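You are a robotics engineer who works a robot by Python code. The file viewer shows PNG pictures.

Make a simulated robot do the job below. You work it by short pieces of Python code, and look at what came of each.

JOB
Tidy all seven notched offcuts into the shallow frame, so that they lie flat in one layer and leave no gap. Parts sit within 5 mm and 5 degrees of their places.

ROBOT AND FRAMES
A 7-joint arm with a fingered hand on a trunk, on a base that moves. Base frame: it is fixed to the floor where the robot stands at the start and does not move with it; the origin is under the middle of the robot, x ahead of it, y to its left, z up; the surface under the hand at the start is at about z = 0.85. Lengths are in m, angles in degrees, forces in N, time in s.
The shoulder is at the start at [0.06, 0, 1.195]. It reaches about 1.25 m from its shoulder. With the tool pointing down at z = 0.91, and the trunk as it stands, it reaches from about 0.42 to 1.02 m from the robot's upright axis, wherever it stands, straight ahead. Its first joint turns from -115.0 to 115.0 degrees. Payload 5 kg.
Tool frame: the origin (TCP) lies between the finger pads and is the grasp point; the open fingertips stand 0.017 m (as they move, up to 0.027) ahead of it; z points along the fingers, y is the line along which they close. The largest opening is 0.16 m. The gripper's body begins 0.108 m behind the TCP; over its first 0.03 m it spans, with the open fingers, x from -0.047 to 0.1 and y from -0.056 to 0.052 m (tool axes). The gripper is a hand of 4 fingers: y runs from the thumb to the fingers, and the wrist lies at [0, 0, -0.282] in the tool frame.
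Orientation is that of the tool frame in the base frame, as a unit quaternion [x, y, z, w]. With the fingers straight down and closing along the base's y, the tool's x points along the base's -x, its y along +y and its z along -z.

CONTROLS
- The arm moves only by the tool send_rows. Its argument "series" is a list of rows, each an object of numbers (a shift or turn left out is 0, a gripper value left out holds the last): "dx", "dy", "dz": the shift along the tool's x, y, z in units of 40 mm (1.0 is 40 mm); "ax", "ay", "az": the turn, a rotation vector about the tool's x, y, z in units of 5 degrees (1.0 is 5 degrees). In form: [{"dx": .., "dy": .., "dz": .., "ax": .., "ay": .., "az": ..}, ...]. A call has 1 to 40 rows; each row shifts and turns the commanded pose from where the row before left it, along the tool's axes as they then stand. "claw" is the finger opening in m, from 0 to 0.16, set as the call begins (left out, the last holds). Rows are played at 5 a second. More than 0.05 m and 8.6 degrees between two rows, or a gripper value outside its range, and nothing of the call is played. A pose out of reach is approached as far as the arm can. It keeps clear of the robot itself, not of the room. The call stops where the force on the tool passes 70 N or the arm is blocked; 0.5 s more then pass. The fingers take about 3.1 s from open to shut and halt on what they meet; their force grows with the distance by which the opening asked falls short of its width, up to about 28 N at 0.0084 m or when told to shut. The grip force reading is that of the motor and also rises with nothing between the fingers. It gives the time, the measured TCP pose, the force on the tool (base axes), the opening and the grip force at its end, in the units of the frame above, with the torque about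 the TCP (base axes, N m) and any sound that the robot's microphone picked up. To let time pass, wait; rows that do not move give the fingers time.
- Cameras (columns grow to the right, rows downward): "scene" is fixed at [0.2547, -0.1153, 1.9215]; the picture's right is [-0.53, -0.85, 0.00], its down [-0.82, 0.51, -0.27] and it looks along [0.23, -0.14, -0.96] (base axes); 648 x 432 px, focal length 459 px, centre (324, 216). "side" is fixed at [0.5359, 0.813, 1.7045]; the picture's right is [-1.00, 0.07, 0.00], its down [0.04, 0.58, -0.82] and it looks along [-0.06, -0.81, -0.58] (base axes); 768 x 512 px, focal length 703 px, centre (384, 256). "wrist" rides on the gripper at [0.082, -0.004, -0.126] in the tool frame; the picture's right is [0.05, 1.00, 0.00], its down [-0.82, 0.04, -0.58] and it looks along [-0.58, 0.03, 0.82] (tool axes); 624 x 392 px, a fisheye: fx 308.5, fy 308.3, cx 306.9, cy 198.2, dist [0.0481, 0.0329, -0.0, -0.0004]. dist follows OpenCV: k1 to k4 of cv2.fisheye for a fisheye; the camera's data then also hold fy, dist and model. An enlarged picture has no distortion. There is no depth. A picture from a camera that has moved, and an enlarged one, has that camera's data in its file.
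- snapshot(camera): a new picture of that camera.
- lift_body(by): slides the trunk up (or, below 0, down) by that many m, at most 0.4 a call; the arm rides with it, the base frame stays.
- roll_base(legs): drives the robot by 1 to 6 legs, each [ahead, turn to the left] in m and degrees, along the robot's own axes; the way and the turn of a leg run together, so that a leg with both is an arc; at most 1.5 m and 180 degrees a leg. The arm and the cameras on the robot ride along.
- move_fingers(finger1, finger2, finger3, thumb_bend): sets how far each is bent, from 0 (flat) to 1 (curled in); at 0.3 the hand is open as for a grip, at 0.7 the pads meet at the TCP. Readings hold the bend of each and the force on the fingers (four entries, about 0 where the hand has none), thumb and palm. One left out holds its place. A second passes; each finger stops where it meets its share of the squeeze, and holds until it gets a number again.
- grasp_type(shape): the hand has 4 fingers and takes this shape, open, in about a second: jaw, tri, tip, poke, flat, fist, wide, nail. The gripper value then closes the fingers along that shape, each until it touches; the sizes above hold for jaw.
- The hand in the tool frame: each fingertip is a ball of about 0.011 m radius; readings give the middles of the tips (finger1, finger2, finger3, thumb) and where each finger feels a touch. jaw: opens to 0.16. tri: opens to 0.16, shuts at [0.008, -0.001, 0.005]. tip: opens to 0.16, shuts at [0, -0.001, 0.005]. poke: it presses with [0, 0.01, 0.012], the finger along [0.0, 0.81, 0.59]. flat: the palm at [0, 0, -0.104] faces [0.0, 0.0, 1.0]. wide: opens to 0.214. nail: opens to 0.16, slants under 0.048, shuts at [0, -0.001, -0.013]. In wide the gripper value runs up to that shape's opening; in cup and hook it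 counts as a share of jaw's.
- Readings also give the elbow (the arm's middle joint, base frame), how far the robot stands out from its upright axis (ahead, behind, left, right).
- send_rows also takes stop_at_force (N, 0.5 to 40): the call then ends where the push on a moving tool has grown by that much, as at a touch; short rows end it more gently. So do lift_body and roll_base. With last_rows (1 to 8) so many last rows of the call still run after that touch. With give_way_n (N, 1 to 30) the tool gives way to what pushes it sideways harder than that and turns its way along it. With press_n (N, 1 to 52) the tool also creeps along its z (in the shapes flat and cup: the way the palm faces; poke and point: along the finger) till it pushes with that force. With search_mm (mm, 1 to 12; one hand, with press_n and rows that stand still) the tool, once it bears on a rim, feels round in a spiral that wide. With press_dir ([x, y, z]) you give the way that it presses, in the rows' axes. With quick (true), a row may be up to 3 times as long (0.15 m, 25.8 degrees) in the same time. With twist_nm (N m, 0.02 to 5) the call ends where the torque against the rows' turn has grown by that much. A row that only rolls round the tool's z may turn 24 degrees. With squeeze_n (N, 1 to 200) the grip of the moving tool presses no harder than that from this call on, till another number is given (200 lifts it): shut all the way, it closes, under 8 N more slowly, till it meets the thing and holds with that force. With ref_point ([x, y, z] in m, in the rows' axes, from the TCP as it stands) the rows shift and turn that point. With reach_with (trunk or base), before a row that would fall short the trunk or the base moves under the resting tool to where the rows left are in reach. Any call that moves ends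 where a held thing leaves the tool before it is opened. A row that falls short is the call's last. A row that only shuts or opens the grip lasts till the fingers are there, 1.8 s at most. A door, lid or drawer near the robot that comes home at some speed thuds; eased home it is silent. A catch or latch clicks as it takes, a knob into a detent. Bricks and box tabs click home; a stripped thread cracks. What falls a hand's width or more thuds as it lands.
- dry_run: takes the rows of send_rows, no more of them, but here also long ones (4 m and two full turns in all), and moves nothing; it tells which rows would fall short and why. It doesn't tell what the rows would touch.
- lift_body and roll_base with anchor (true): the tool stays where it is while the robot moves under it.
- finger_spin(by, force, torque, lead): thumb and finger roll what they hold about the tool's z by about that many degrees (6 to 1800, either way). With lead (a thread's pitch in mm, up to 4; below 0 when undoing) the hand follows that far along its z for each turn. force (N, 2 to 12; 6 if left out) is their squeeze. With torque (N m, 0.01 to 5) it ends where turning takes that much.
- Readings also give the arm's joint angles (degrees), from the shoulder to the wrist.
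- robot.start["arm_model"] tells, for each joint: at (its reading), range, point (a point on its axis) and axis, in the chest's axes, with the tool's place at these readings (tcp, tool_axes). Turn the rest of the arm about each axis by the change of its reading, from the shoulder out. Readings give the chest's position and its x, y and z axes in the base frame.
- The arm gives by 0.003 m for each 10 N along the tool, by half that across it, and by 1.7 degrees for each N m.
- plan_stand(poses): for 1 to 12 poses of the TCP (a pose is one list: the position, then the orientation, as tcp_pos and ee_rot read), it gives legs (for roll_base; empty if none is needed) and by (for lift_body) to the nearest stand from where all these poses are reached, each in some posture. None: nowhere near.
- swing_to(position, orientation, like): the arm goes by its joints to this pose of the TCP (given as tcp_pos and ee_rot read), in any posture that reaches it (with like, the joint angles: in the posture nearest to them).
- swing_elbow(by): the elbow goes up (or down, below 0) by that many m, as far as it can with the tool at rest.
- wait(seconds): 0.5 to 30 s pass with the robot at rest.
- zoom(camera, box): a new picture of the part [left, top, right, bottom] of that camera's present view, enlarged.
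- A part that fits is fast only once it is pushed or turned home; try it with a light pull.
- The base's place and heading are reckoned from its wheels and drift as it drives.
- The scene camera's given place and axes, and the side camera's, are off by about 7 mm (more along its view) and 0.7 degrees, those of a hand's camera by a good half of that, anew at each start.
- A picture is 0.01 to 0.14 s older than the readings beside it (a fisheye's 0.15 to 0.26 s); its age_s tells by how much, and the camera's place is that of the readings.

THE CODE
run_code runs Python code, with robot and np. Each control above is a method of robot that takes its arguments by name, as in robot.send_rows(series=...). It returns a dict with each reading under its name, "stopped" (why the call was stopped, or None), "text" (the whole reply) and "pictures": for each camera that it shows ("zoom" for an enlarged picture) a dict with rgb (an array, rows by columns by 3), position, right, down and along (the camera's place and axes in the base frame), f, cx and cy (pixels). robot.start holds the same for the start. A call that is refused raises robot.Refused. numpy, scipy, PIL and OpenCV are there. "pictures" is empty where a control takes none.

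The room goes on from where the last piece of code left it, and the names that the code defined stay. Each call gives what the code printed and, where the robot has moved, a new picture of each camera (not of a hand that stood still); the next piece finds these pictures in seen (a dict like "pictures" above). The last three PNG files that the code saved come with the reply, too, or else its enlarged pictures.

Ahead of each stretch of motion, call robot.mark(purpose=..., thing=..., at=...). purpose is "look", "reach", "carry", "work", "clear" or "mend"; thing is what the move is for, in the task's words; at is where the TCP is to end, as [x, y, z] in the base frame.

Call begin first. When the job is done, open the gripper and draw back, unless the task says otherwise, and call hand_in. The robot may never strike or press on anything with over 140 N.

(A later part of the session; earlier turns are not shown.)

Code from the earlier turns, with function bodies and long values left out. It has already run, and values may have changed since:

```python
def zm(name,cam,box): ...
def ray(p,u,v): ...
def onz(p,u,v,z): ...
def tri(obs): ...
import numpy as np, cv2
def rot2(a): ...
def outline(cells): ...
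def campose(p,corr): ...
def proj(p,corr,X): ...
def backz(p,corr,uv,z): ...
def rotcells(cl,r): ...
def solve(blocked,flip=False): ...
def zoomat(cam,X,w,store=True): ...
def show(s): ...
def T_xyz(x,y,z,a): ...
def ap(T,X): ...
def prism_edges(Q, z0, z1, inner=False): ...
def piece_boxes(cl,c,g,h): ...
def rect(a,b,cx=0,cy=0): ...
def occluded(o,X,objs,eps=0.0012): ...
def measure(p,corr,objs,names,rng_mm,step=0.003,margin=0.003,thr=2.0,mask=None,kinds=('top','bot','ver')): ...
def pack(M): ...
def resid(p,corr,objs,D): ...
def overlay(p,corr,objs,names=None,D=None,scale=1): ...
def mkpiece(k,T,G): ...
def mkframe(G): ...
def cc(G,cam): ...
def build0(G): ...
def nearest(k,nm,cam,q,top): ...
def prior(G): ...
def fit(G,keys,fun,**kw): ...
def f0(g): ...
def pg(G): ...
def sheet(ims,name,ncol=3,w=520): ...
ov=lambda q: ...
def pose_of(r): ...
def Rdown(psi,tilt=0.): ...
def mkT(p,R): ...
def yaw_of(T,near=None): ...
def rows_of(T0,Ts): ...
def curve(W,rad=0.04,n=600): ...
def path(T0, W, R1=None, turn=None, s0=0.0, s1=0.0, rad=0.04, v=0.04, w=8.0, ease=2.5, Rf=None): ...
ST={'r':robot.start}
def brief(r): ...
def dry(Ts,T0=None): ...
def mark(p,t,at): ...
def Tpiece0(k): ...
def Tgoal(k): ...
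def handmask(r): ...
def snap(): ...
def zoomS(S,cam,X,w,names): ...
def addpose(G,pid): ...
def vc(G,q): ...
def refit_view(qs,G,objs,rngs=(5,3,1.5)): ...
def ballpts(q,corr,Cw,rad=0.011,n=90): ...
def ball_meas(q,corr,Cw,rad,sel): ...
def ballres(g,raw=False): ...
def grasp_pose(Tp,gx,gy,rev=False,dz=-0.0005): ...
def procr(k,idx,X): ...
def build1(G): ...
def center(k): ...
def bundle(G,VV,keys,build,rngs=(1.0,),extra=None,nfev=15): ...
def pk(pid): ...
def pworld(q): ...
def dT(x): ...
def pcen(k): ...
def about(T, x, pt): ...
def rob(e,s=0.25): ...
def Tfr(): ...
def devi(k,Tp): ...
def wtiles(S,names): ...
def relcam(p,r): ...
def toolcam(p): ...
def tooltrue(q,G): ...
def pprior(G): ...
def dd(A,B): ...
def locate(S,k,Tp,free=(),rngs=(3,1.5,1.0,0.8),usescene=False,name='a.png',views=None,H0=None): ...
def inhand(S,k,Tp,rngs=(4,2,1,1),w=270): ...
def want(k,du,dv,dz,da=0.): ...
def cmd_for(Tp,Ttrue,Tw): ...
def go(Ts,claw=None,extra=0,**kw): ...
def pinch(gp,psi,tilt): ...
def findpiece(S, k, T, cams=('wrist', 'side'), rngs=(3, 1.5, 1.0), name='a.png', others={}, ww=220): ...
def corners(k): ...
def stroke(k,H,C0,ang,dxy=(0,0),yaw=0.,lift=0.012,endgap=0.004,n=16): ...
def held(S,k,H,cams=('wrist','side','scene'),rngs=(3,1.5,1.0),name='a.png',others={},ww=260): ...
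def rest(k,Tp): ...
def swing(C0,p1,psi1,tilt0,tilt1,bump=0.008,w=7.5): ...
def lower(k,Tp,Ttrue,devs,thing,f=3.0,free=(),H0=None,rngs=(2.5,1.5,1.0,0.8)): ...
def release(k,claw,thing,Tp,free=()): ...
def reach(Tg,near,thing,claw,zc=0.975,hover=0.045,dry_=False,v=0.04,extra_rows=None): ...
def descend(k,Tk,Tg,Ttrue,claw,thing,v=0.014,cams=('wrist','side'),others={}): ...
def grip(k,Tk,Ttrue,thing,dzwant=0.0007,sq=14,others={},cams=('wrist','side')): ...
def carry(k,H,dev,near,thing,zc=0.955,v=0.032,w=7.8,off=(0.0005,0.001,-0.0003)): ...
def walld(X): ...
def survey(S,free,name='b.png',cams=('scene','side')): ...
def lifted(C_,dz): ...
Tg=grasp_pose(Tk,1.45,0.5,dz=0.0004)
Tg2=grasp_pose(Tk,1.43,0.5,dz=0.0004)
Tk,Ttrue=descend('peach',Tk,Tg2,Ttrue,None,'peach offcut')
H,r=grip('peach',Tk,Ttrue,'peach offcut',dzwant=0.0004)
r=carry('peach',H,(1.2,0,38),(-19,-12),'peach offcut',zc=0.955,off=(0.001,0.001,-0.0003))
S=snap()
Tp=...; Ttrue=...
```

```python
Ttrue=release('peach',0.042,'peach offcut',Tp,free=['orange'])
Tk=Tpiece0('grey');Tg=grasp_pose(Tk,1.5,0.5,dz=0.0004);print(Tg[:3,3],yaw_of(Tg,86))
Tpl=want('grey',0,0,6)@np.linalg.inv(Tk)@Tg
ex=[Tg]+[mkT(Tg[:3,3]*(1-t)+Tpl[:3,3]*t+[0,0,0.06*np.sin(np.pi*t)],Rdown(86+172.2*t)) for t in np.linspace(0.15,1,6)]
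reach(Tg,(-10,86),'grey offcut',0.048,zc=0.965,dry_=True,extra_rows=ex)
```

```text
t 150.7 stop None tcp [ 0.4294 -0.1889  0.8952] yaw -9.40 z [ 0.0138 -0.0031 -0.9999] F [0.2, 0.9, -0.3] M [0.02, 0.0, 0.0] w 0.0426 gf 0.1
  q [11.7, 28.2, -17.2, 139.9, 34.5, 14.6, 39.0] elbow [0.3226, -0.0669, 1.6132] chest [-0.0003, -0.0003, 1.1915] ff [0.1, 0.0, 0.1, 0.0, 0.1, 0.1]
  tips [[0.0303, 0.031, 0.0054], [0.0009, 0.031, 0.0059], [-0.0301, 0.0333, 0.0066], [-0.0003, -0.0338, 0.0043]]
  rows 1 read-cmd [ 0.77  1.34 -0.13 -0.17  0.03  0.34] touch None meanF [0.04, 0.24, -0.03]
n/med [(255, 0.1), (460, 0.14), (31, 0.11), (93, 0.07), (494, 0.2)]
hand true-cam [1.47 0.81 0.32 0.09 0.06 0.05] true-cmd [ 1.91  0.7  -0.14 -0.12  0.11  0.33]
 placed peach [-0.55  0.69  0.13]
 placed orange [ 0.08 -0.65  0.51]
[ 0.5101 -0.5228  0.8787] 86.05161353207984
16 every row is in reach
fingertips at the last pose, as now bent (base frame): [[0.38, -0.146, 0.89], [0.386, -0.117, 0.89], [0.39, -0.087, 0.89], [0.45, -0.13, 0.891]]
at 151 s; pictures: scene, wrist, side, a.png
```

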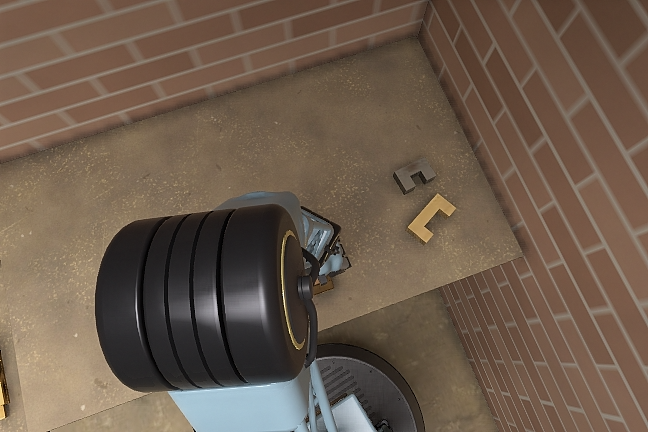

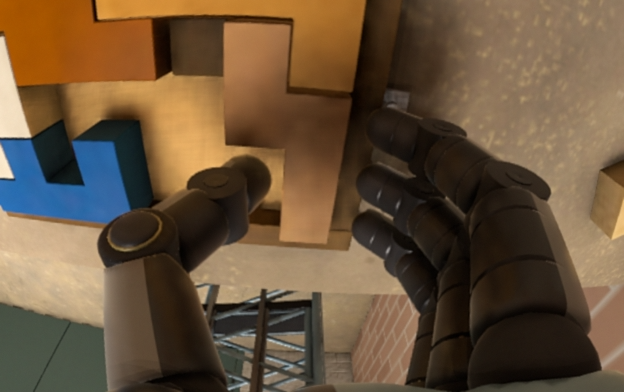

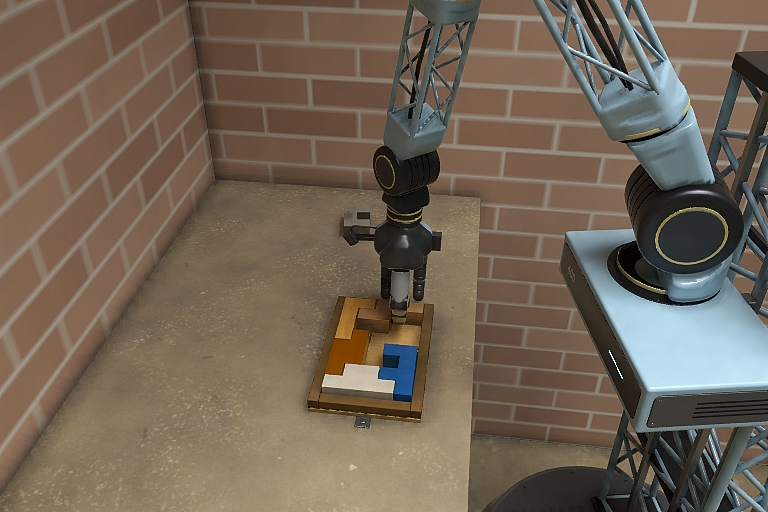

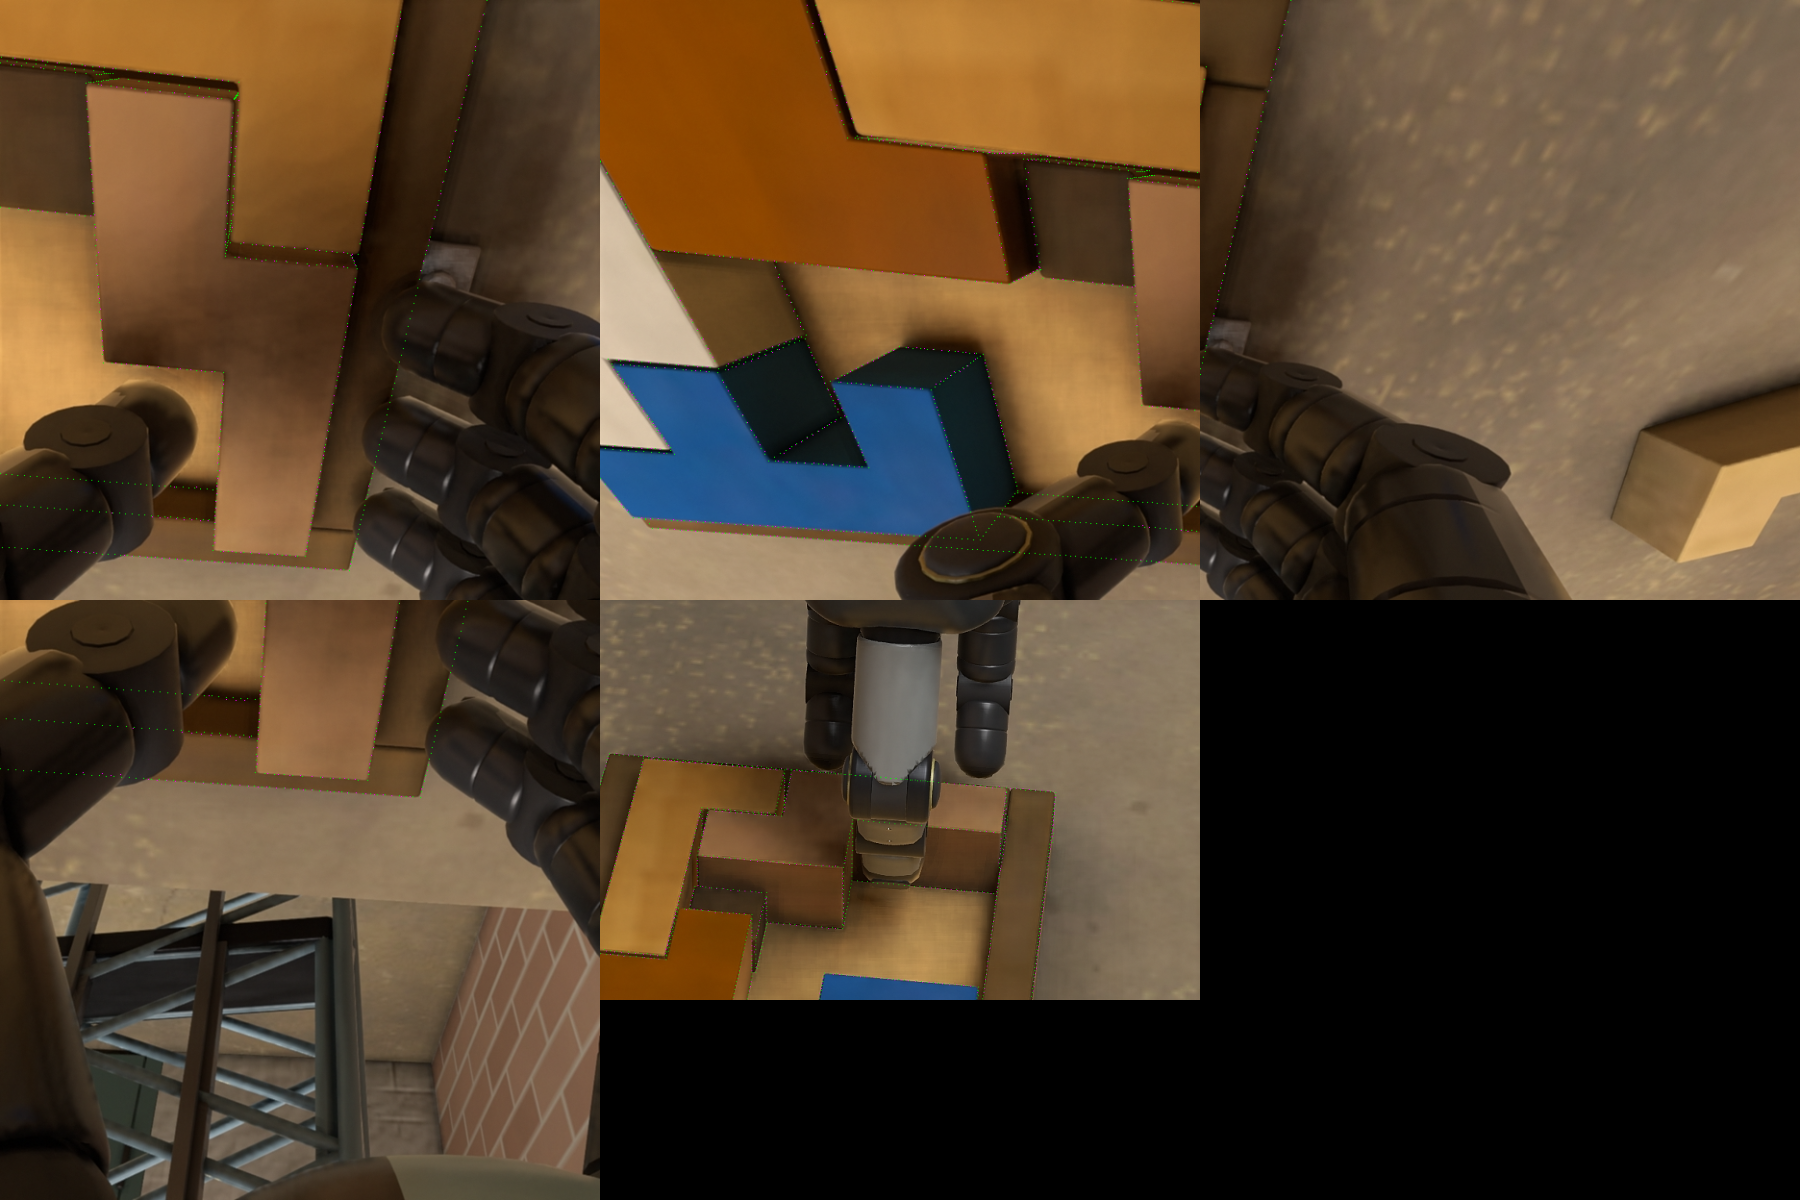

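```python
r=reach(Tg,(-10,86),'grey offcut',0.048,zc=0.965,hover=0.035)
S=snap();Tk,Ttrue=findpiece(S,'grey',Tk,cams=('wrist','side'),rngs=(4,2,1))
print('thumb in piece',ap(np.linalg.inv(Tk)@Ttrue,r['fingertips'][3])*1000)
```

```text
t 154.3 stop None tcp [ 0.5092 -0.522   0.9154] yaw 86.27 z [-0.0015 -0.0014 -1.    ] F [0.1, 0.1, 0.3] M [0.0, -0.02, 0.0] w 0.0475 gf 0.0
  q [46.5, 42.6, -3.6, 99.1, 3.7, 38.5, -48.2] elbow [0.3132, -0.2671, 1.5315] chest [-0.0006, -0.0002, 1.1915] ff [0.0, 0.1, 0.0, 0.0, 0.1, 0.0]
  tips [[0.0299, 0.0334, 0.0061], [0.0003, 0.0351, 0.0059], [-0.0297, 0.0336, 0.0058], [-0.0002, -0.0372, 0.004]]
  rows 16 read-cmd [-0.85  0.8   1.67 -0.08  0.08  0.22] touch None meanF None
grey n/med [(152, 0.12), (164, 0.18)] moved [-0.02  0.02] 0.04
hand true-cam [ 1.07 -0.12 -0.91  0.13  0.03  0.14] true-cmd [ 0.09 -0.25 -0.9   0.11  0.17  0.16]
thumb in piece [[42.9782 51.5903 61.6365]]
at 154 s; pictures: scene, wrist, side, a.png
```

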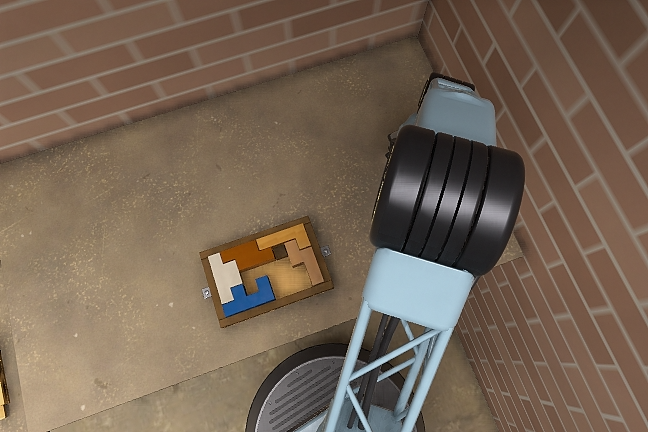

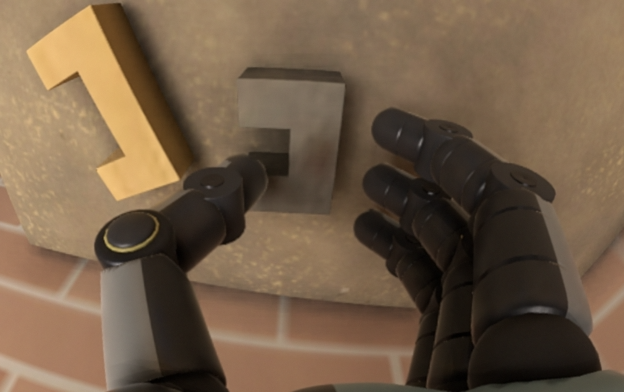

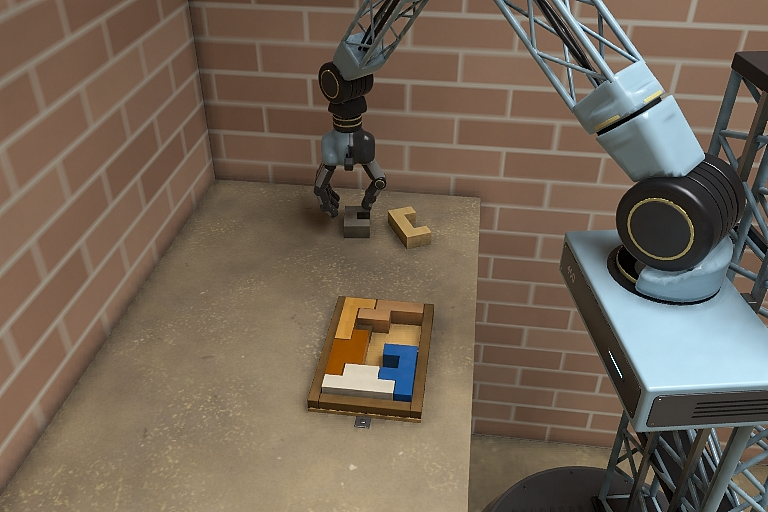

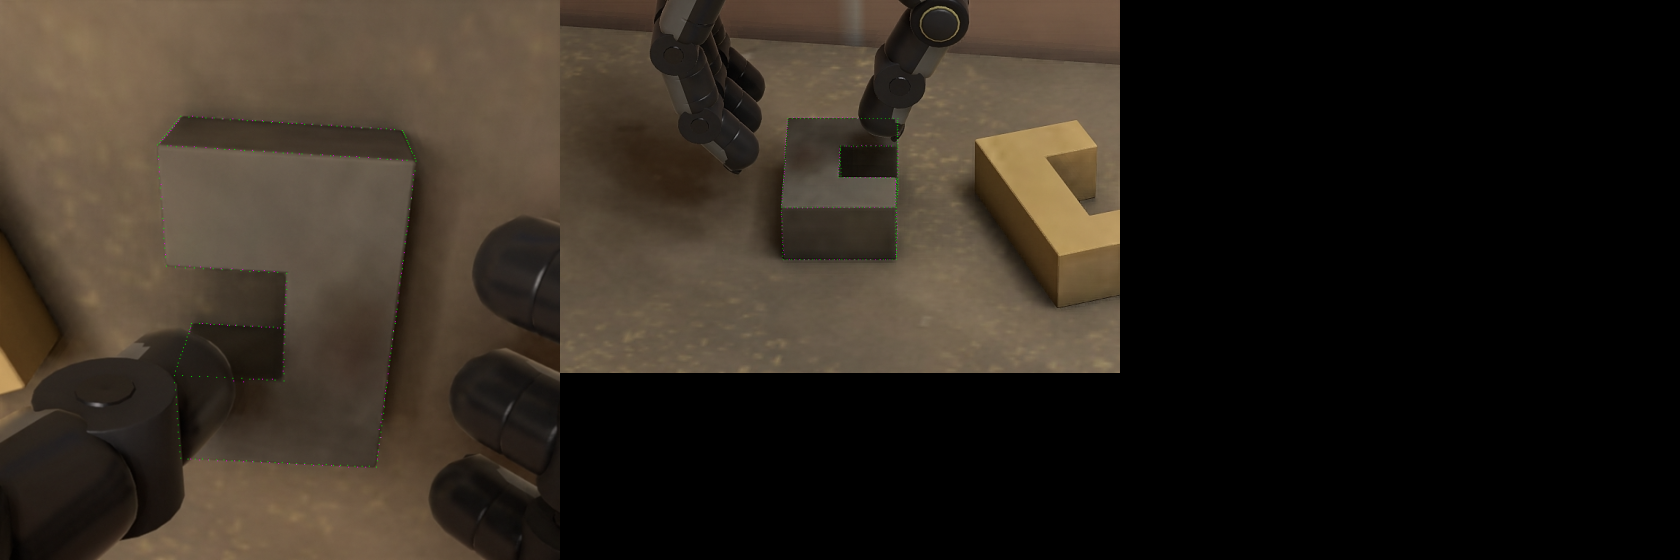

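```python
survey(S,['blue','red','white','orange','peach'])
Tg=grasp_pose(Tk,1.5,0.5,dz=0.0004)
p=Tg[:3,3]-(Ttrue[:3,3]-ST['cmd'][:3,3])
mark('reach','grey offcut',Tg[:3,3])
r=go(path(ST['cmd'],[p+[0,0,0.026],p],Tg[:3,:3],s1=0.02,v=0.01,ease=1.5),stop_at_force=4)
S=snap();Tk,Ttrue=findpiece(S,'grey',Tk,cams=('wrist','side'),ww=240)
print('true-want',dd(Ttrue,Tg),'thumb in piece',ap(np.linalg.inv(Tk)@Ttrue,r['fingertips'][3])*1000)
```

```text
n/med [(601, 0.17), (628, 0.18), (773, 0.23), (813, 0.17)]
hand true-cam [0. 0. 0. 0. 0. 0.] true-cmd [-0.98 -0.13  0.01 -0.02  0.14  0.02]
 placed blue [0.05 0.48 0.4 ]
 placed red [ 1.36 -0.57  0.23]
 placed white [-0.4   0.69  0.29]
 placed orange [ 0.6  -0.59  0.27]
 placed peach [-1.1   0.89  0.1 ]
t 156.1 stop None tcp [ 0.5107 -0.5224  0.8801] yaw 86.03 z [-0.0028  0.0001 -1.    ] F [-0.2, -0.2, 0.2] M [-0.02, 0.03, 0.0] w 0.0475 gf 0.1
  q [46.6, 45.5, -3.3, 98.9, 3.9, 35.7, -48.3] elbow [0.3222, -0.283, 1.5134] chest [-0.0003, -0.0006, 1.1915] ff [0.0, 0.1, 0.1, 0.0, 0.2, 0.0]
  tips [[0.0299, 0.0334, 0.0061], [0.0003, 0.0351, 0.0059], [-0.0297, 0.0336, 0.0058], [-0.0002, -0.0372, 0.004]]
  rows 5 read-cmd [ 0.76  0.12  0.47  0.01  0.16 -0.06] touch None meanF None
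grey n/med [(162, 0.08), (153, 0.16)] moved [ 0.08 -0.02] 0.1
hand true-cam [1.4  1.16 2.05 0.07 0.02 0.13] true-cmd [ 1.13 -0.04  1.06  0.05  0.15  0.1 ]
true-want [1.04 0.21 1.96 0.05 0.15 0.1 ] thumb in piece [[43.5889 50.7722 29.4792]]
at 156 s; pictures: scene, wrist, side, b.png, a.png
```

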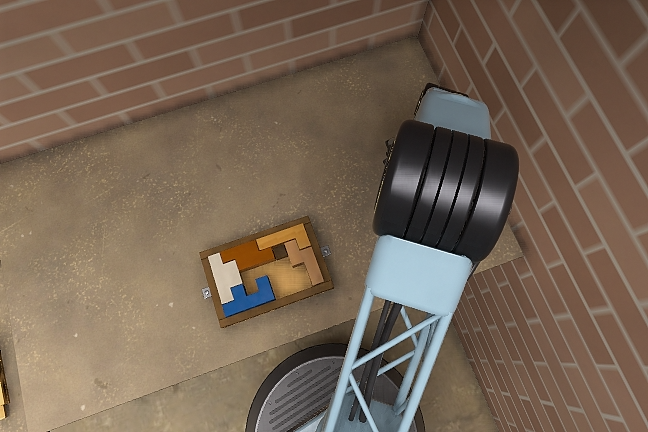

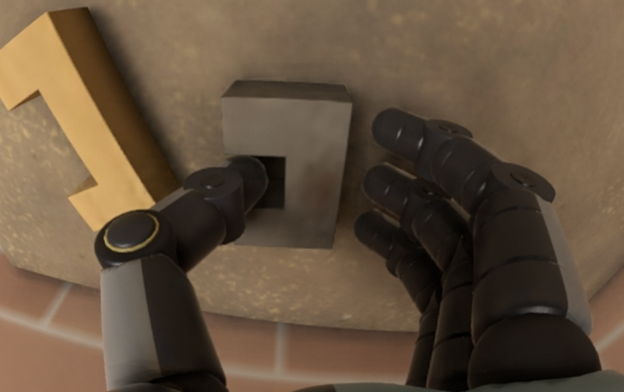

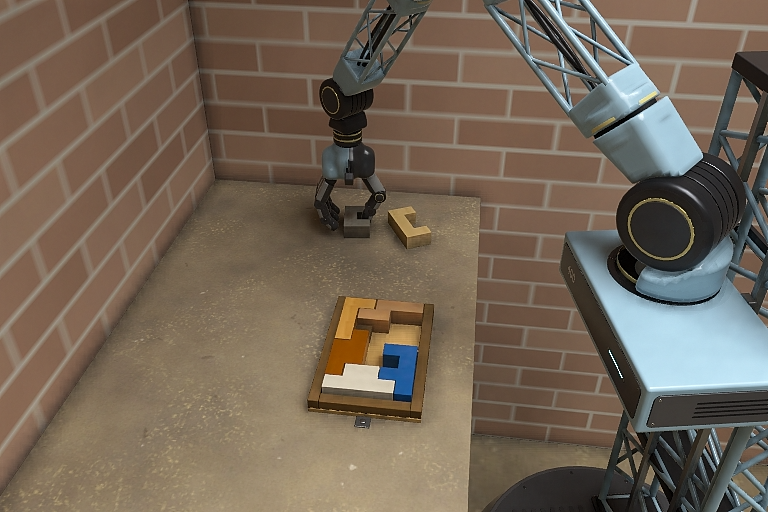

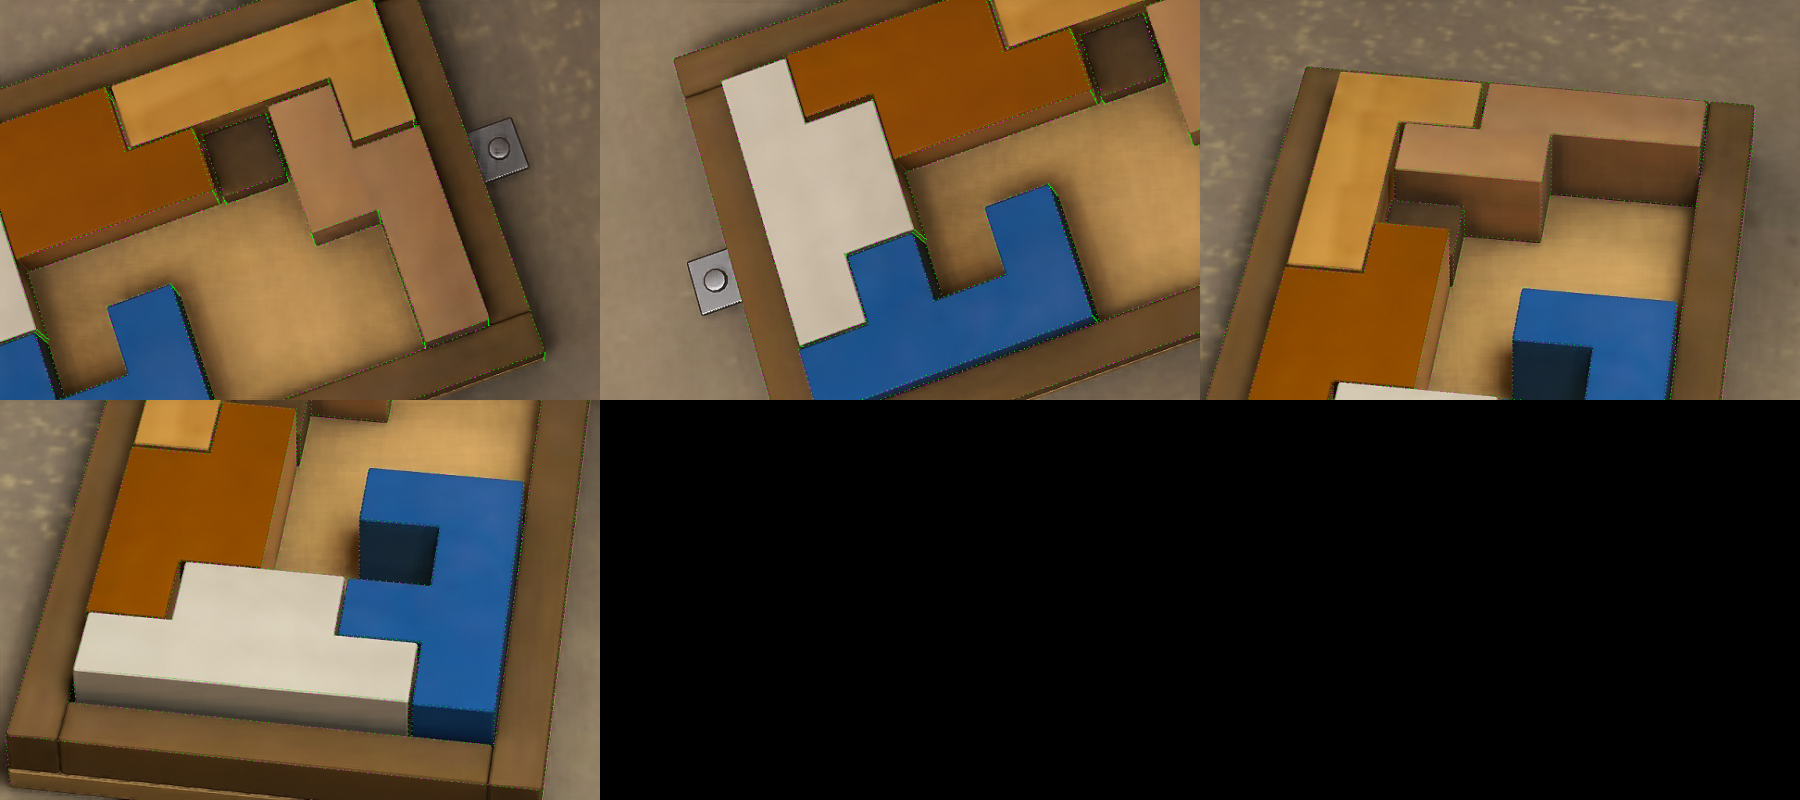

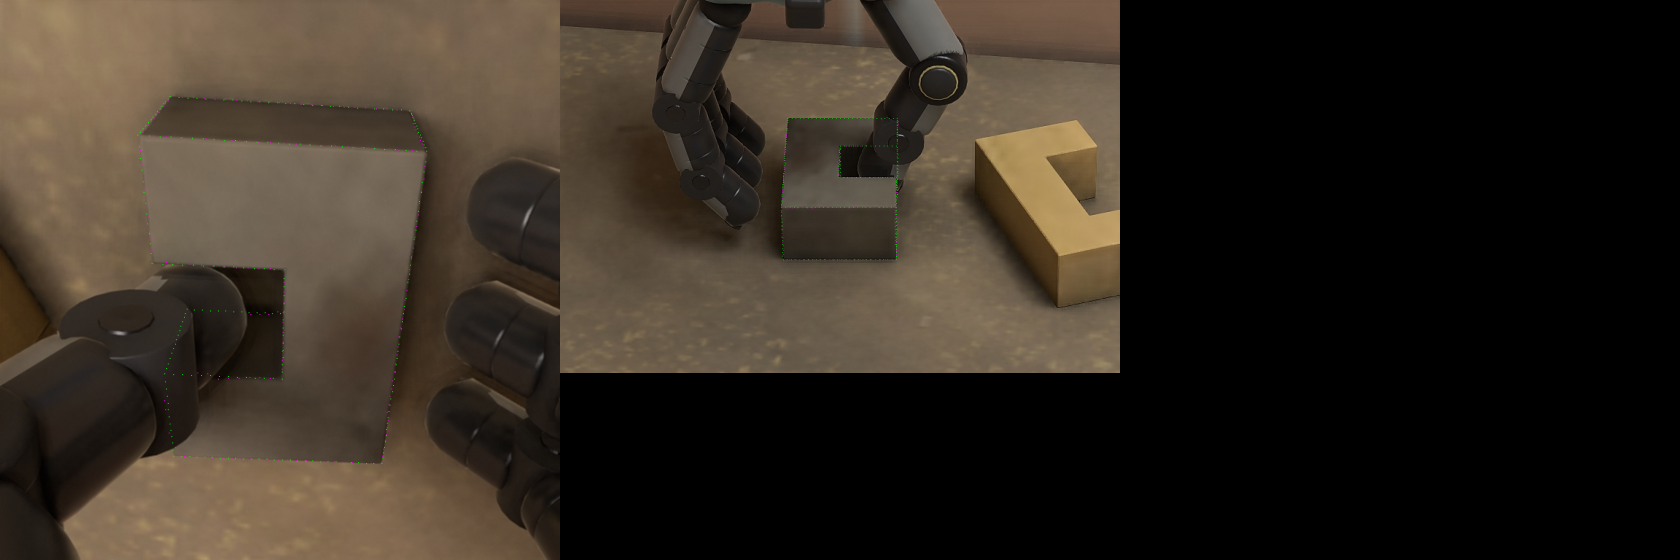

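```python
H,r=grip('grey',Tk,Ttrue,'grey offcut',dzwant=0.0006)
assert 0.02<r['grip_width']<0.03 and min(r['finger forces'][:3])>1
r=carry('grey',H,(-0.2,1.5,38),(86,258),'grey offcut',zc=0.958,off=(0.0,0.0,-0.0003))
S=snap();Tp,Ttrue,qs=locate(S,'grey',toolcam(S['wrist'])@H,free=['peach','blue'],H0=H)
```

```text
t 157.8 stop None tcp [ 0.5114 -0.5216  0.8792] yaw 86.03 z [-0.0028  0.0001 -1.    ] F [0.1, 0.0, -0.1] M [0.01, 0.01, -0.02] w 0.0245 gf 14.1
  q [46.6, 45.7, -3.3, 98.9, 3.9, 35.5, -48.2] elbow [0.3254, -0.2836, 1.5079] chest [-0.0003, -0.0005, 1.1915] ff [4.2, 4.0, 4.3, 0.1, 12.4, 0.1]
  tips [[0.0307, 0.022, 0.0064], [-0.0006, 0.0226, 0.0062], [-0.0292, 0.0218, 0.0055], [0.0, -0.0247, 0.0044]]
  rows 6 read-cmd [ 1.46  0.92  1.33  0.01  0.16 -0.06] touch [[0.03, 0.0131, 0.0056], [0.0001, 0.0133, 0.0058], [-0.03, 0.0129, 0.0058], [-0.0001, -0.0156, 0.0041]] meanF [0.29, -0.04, 0.04]
grey n/med [(124, 0.11), (117, 0.16)] moved [ 0.74 -0.35] 0.02
hand true-cam [ 0.92 -0.2   0.29  0.08  0.02  0.08] true-cmd [ 1.56  0.41 -0.32  0.11 -0.01  0.09]
in tool [ -1.0734 -15.0866  14.7337] [ 0.0019  0.0001 -1.    ]
t 163.7 stop None tcp [ 0.414  -0.1229  0.9262] yaw 258.14 z [-0.0053  0.0034 -1.    ] F [-0.1, 0.0, -0.3] M [0.02, 0.02, 0.01] w 0.0237 gf 14.2
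  q [49.9, 24.6, 33.5, 144.6, -42.5, 19.7, -146.1] elbow [0.2334, -0.1689, 1.6296] chest [-0.0004, -0.0004, 1.1914] ff [4.6, 3.8, 4.5, 0.0, 12.8, 0.1]
  tips [[0.0302, 0.0214, 0.0068], [-0.0006, 0.0226, 0.0062], [-0.0292, 0.0218, 0.0055], [0.0, -0.0247, 0.0044]]
  rows 27 read-cmd [ 0.69  2.1   0.48  0.3   0.28 -0.01] touch [[0.0305, 0.0134, 0.0055], [0.0005, 0.0138, 0.0064], [-0.0296, 0.013, 0.0065], [-0.0003, -0.0148, 0.0043]] meanF None
n/med [(318, 0.12), (479, 0.18), (9, 0.09), (252, 0.12), (519, 0.21)]
hand true-cam [ 0.81 -0.13  0.43  0.18  0.19  0.12] true-cmd [ 0.6  -0.02 -0.29  0.44  0.31  0.03]
grey dev u,v,z mm / deg [ 0.04  1.16 38.77 -0.21 -0.15  0.11] sd [0.08 0.08 0.1 ] in tool [ -1.12 -14.93  13.88] [-0.0018  0.0107 -0.9999]
 placed peach [-0.79  0.89  0.37]
 placed blue [0.32 0.64 0.59]
at 164 s; pictures: scene, wrist, side, a.png
```

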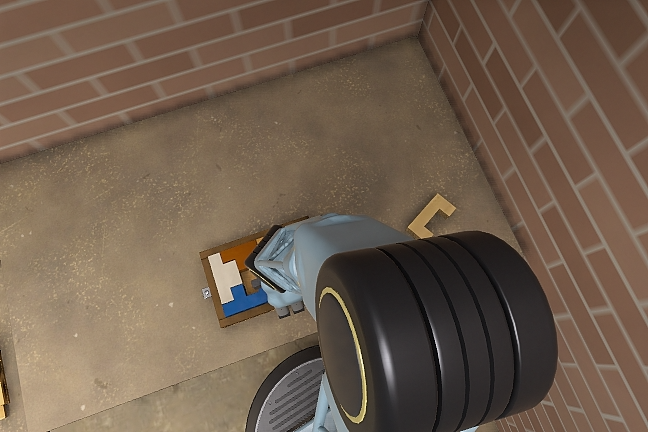

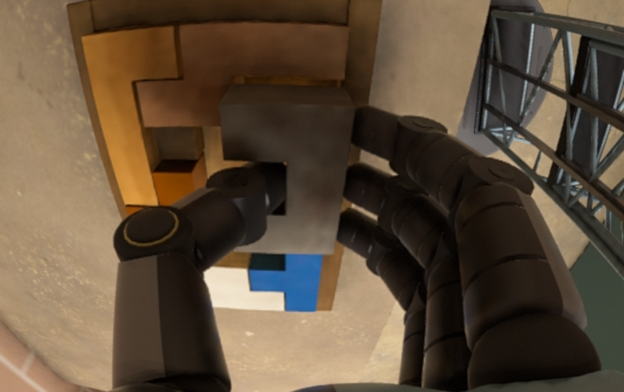

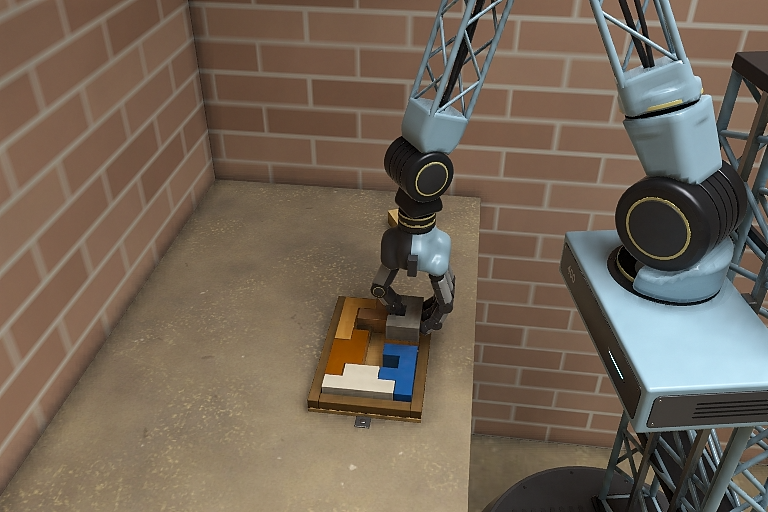

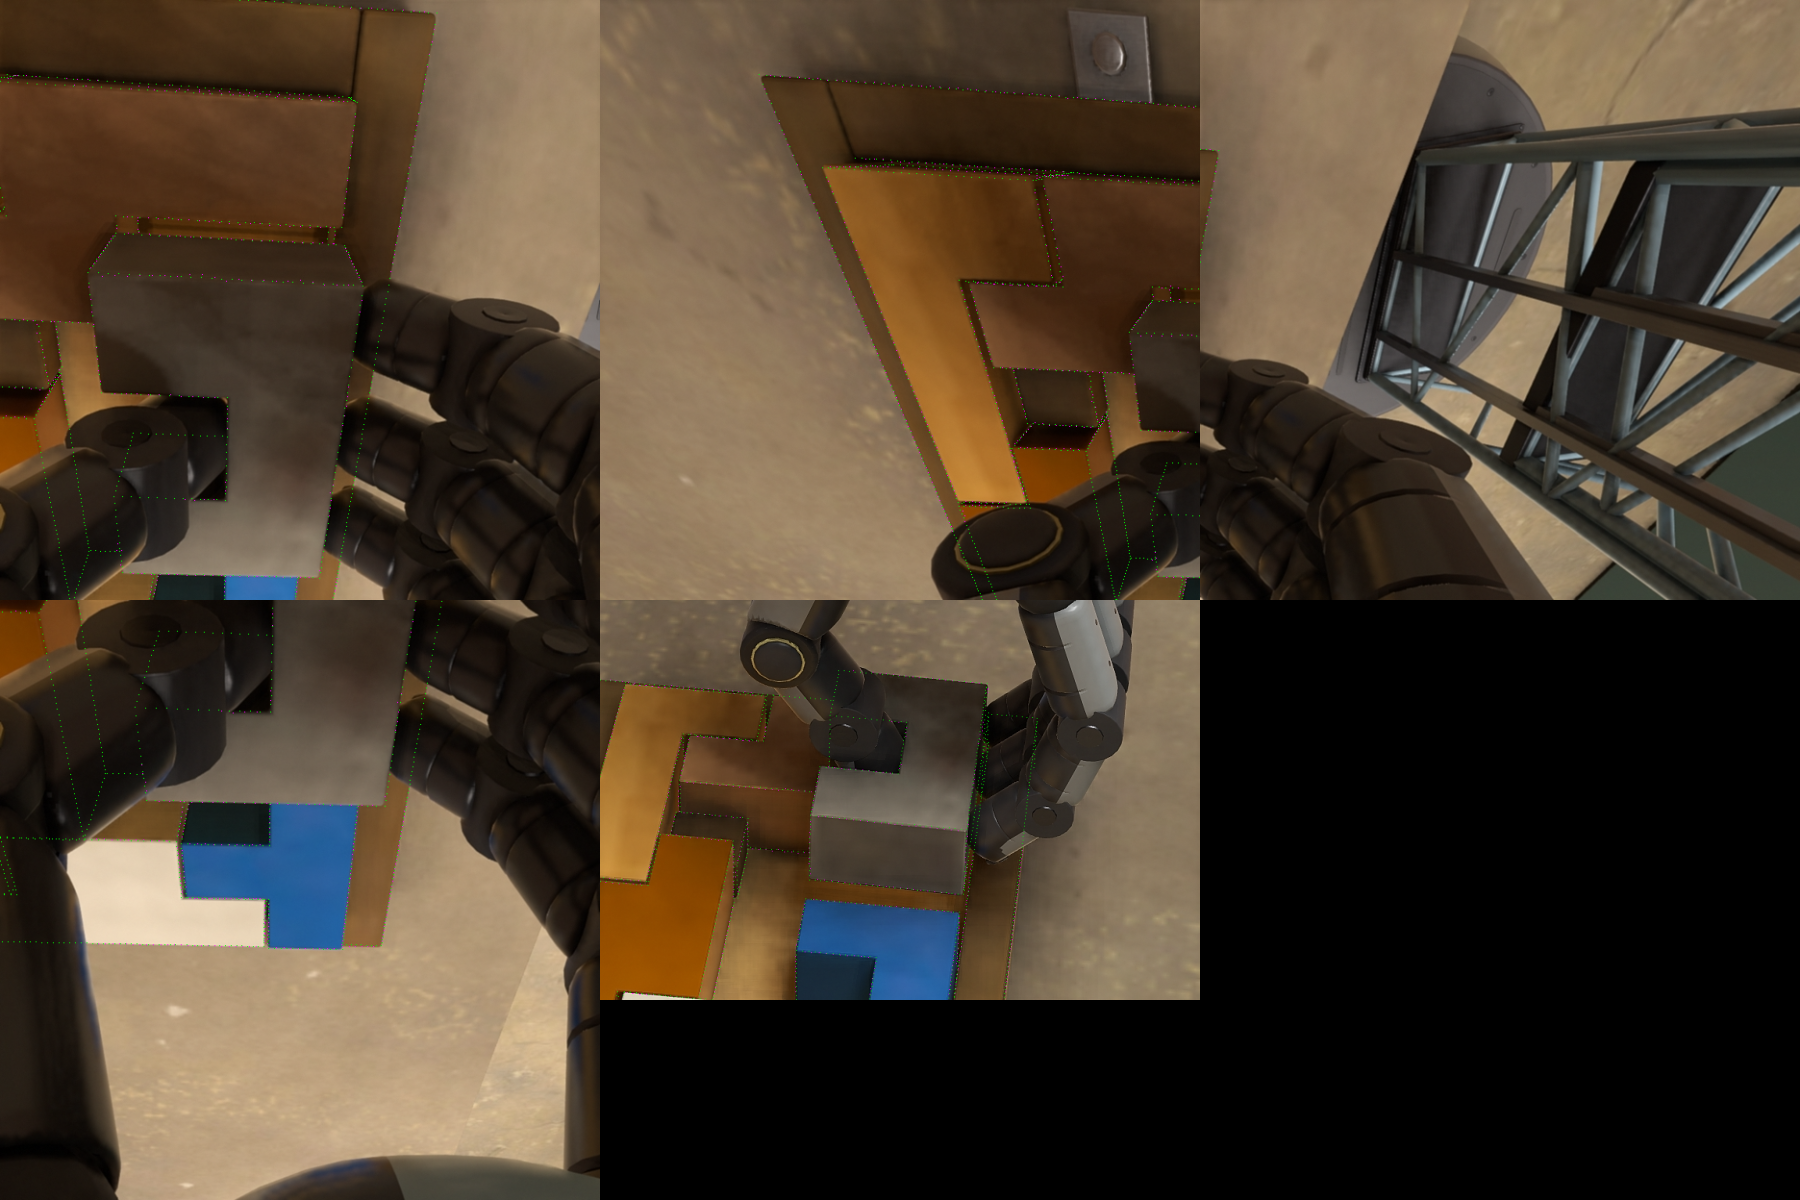

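```python
Tp,Ttrue=lower('grey',Tp,Ttrue,[(-0.2,1.4,35),(-0.2,1.4,30),(-0.2,1.1,25),(-0.1,0.1,21),(-0.1,0.05,17),(-0.1,0.1,13),(0,0.5,8.5)],'grey offcut',f=3.0,free=['peach','blue'])
```

```text
first step [-0.22 -0.13 -3.71 -0.11  0.24 -0.11]
t 165.5 stop None tcp [ 0.4153 -0.1251  0.8956] yaw 258.07 z [-0.009  -0.0047 -0.9999] F [-0.9, 0.5, -1.4] M [-0.03, 0.0, -0.01] w 0.0237 gf 14.0
  q [42.4, 28.1, 25.6, 144.2, -49.5, 16.0, -139.1] elbow [0.2741, -0.1677, 1.615] chest [-0.0003, -0.0003, 1.1914] ff [4.6, 3.9, 4.5, 0.0, 12.8, 0.1]
  tips [[0.0302, 0.0214, 0.0068], [-0.0006, 0.0226, 0.0062], [-0.0292, 0.0218, 0.0055], [0.0, -0.0247, 0.0044]]
  rows 7 read-cmd [ 1.29  0.03  0.09 -0.06  0.25  0.03] touch [[0.0309, 0.0133, 0.0062], [-0.0007, 0.0137, 0.0057], [-0.0308, 0.0126, 0.0063], [-0.0001, -0.0148, 0.0036]] meanF None
n/med [(209, 0.16), (386, 0.13), (24, 0.04), (284, 0.09), (592, 0.16)]
hand true-cam [ 0.95 -0.24  1.98  0.18  0.21  0.09] true-cmd [ 1.67 -1.22  1.19  0.14  0.5   0.11]
grey dev u,v,z mm / deg [-0.48 -0.84  9.29 -0.41  0.08  0.08] sd [0.1  0.09 0.1 ] in tool [ -1.66 -15.01  14.54] [ 0.0027  0.02   -0.9998]
 placed peach [-1.37  0.1   0.03]
 placed blue [0.41 0.45 0.37]
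at 166 s; pictures: scene, wrist, side, a.png
```

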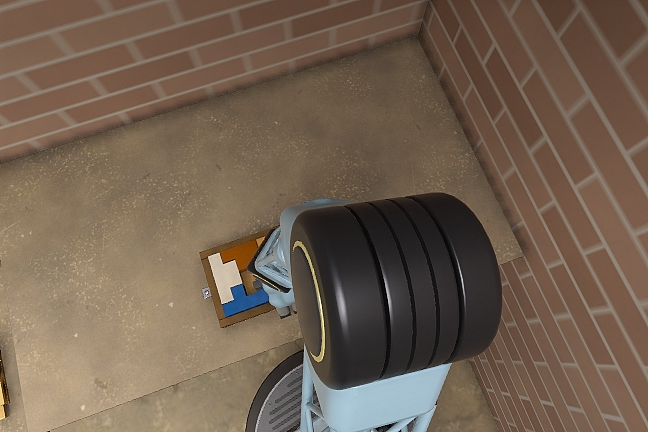

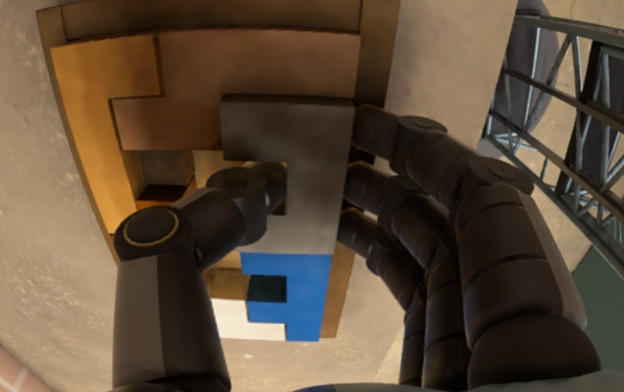

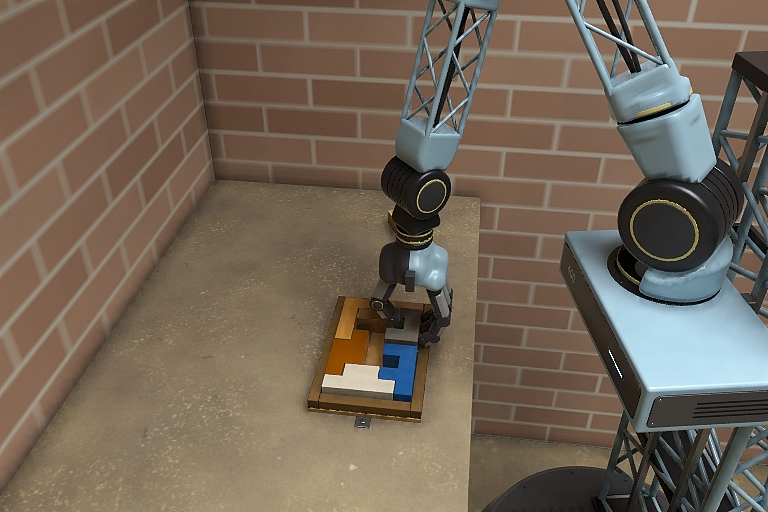

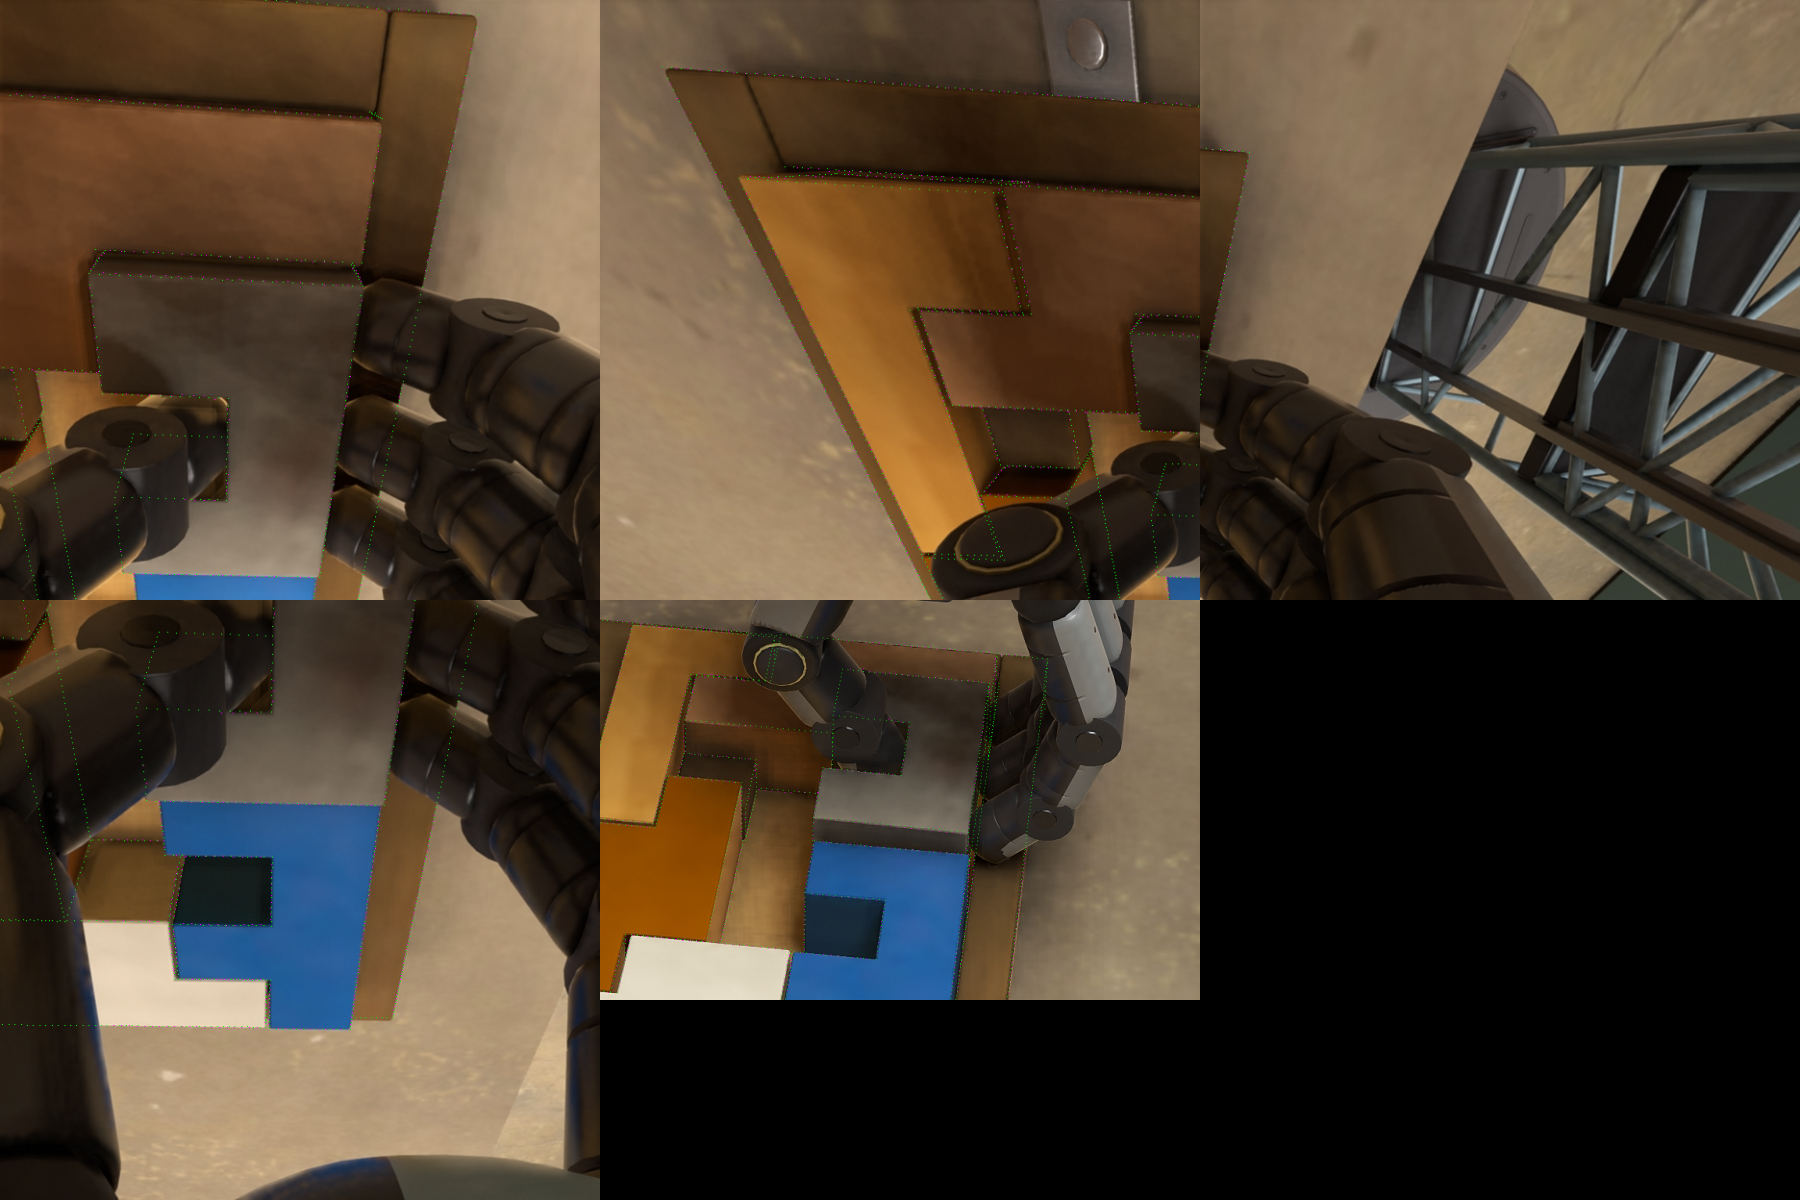

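```python
Tp,Ttrue=lower('grey',Tp,Ttrue,[(-0.3,0.4,8.3)],'grey offcut',f=3.0,free=['peach','blue'])
```

```text
first step [-1.07  0.4  -0.88  0.16  0.39 -0.08]
t 166.2 stop None tcp [ 0.4141 -0.1233  0.8956] yaw 258.14 z [-0.0184  0.0005 -0.9998] F [-0.2, -0.6, -0.6] M [0.03, 0.01, -0.01] w 0.0237 gf 14.7
  q [43.0, 28.3, 26.3, 144.1, -49.0, 16.6, -139.7] elbow [0.2699, -0.1705, 1.6138] chest [-0.0003, -0.0006, 1.1914] ff [4.5, 3.8, 4.6, 0.0, 12.9, 0.0]
  tips [[0.0302, 0.0214, 0.0068], [-0.0006, 0.0226, 0.0062], [-0.0297, 0.0211, 0.0056], [0.0, -0.0247, 0.0044]]
  rows 1 read-cmd [1.16 1.42 0.97 0.08 0.4  0.18] touch [[0.03, 0.0128, 0.006], [0.0001, 0.013, 0.006], [-0.0288, 0.0129, 0.0051], [-0.0003, -0.0156, 0.0036]] meanF None
n/med [(207, 0.11), (410, 0.12), (25, 0.04), (283, 0.08), (591, 0.15)]
hand true-cam [ 1.15 -0.25  0.29 -0.05  0.19  0.01] true-cmd [ 1.51 -0.38  0.84  0.13  0.49  0.2 ]
grey dev u,v,z mm / deg [ 0.02  0.72  8.67 -0.19  0.31 -0.02] sd [0.09 0.08 0.1 ] in tool [ -1.16 -15.    13.82] [-0.0026  0.0231 -0.9997]
 placed peach [-1.3   0.06  0.03]
 placed blue [0.42 0.45 0.42]
at 166 s; pictures: scene, wrist, side, a.png
```

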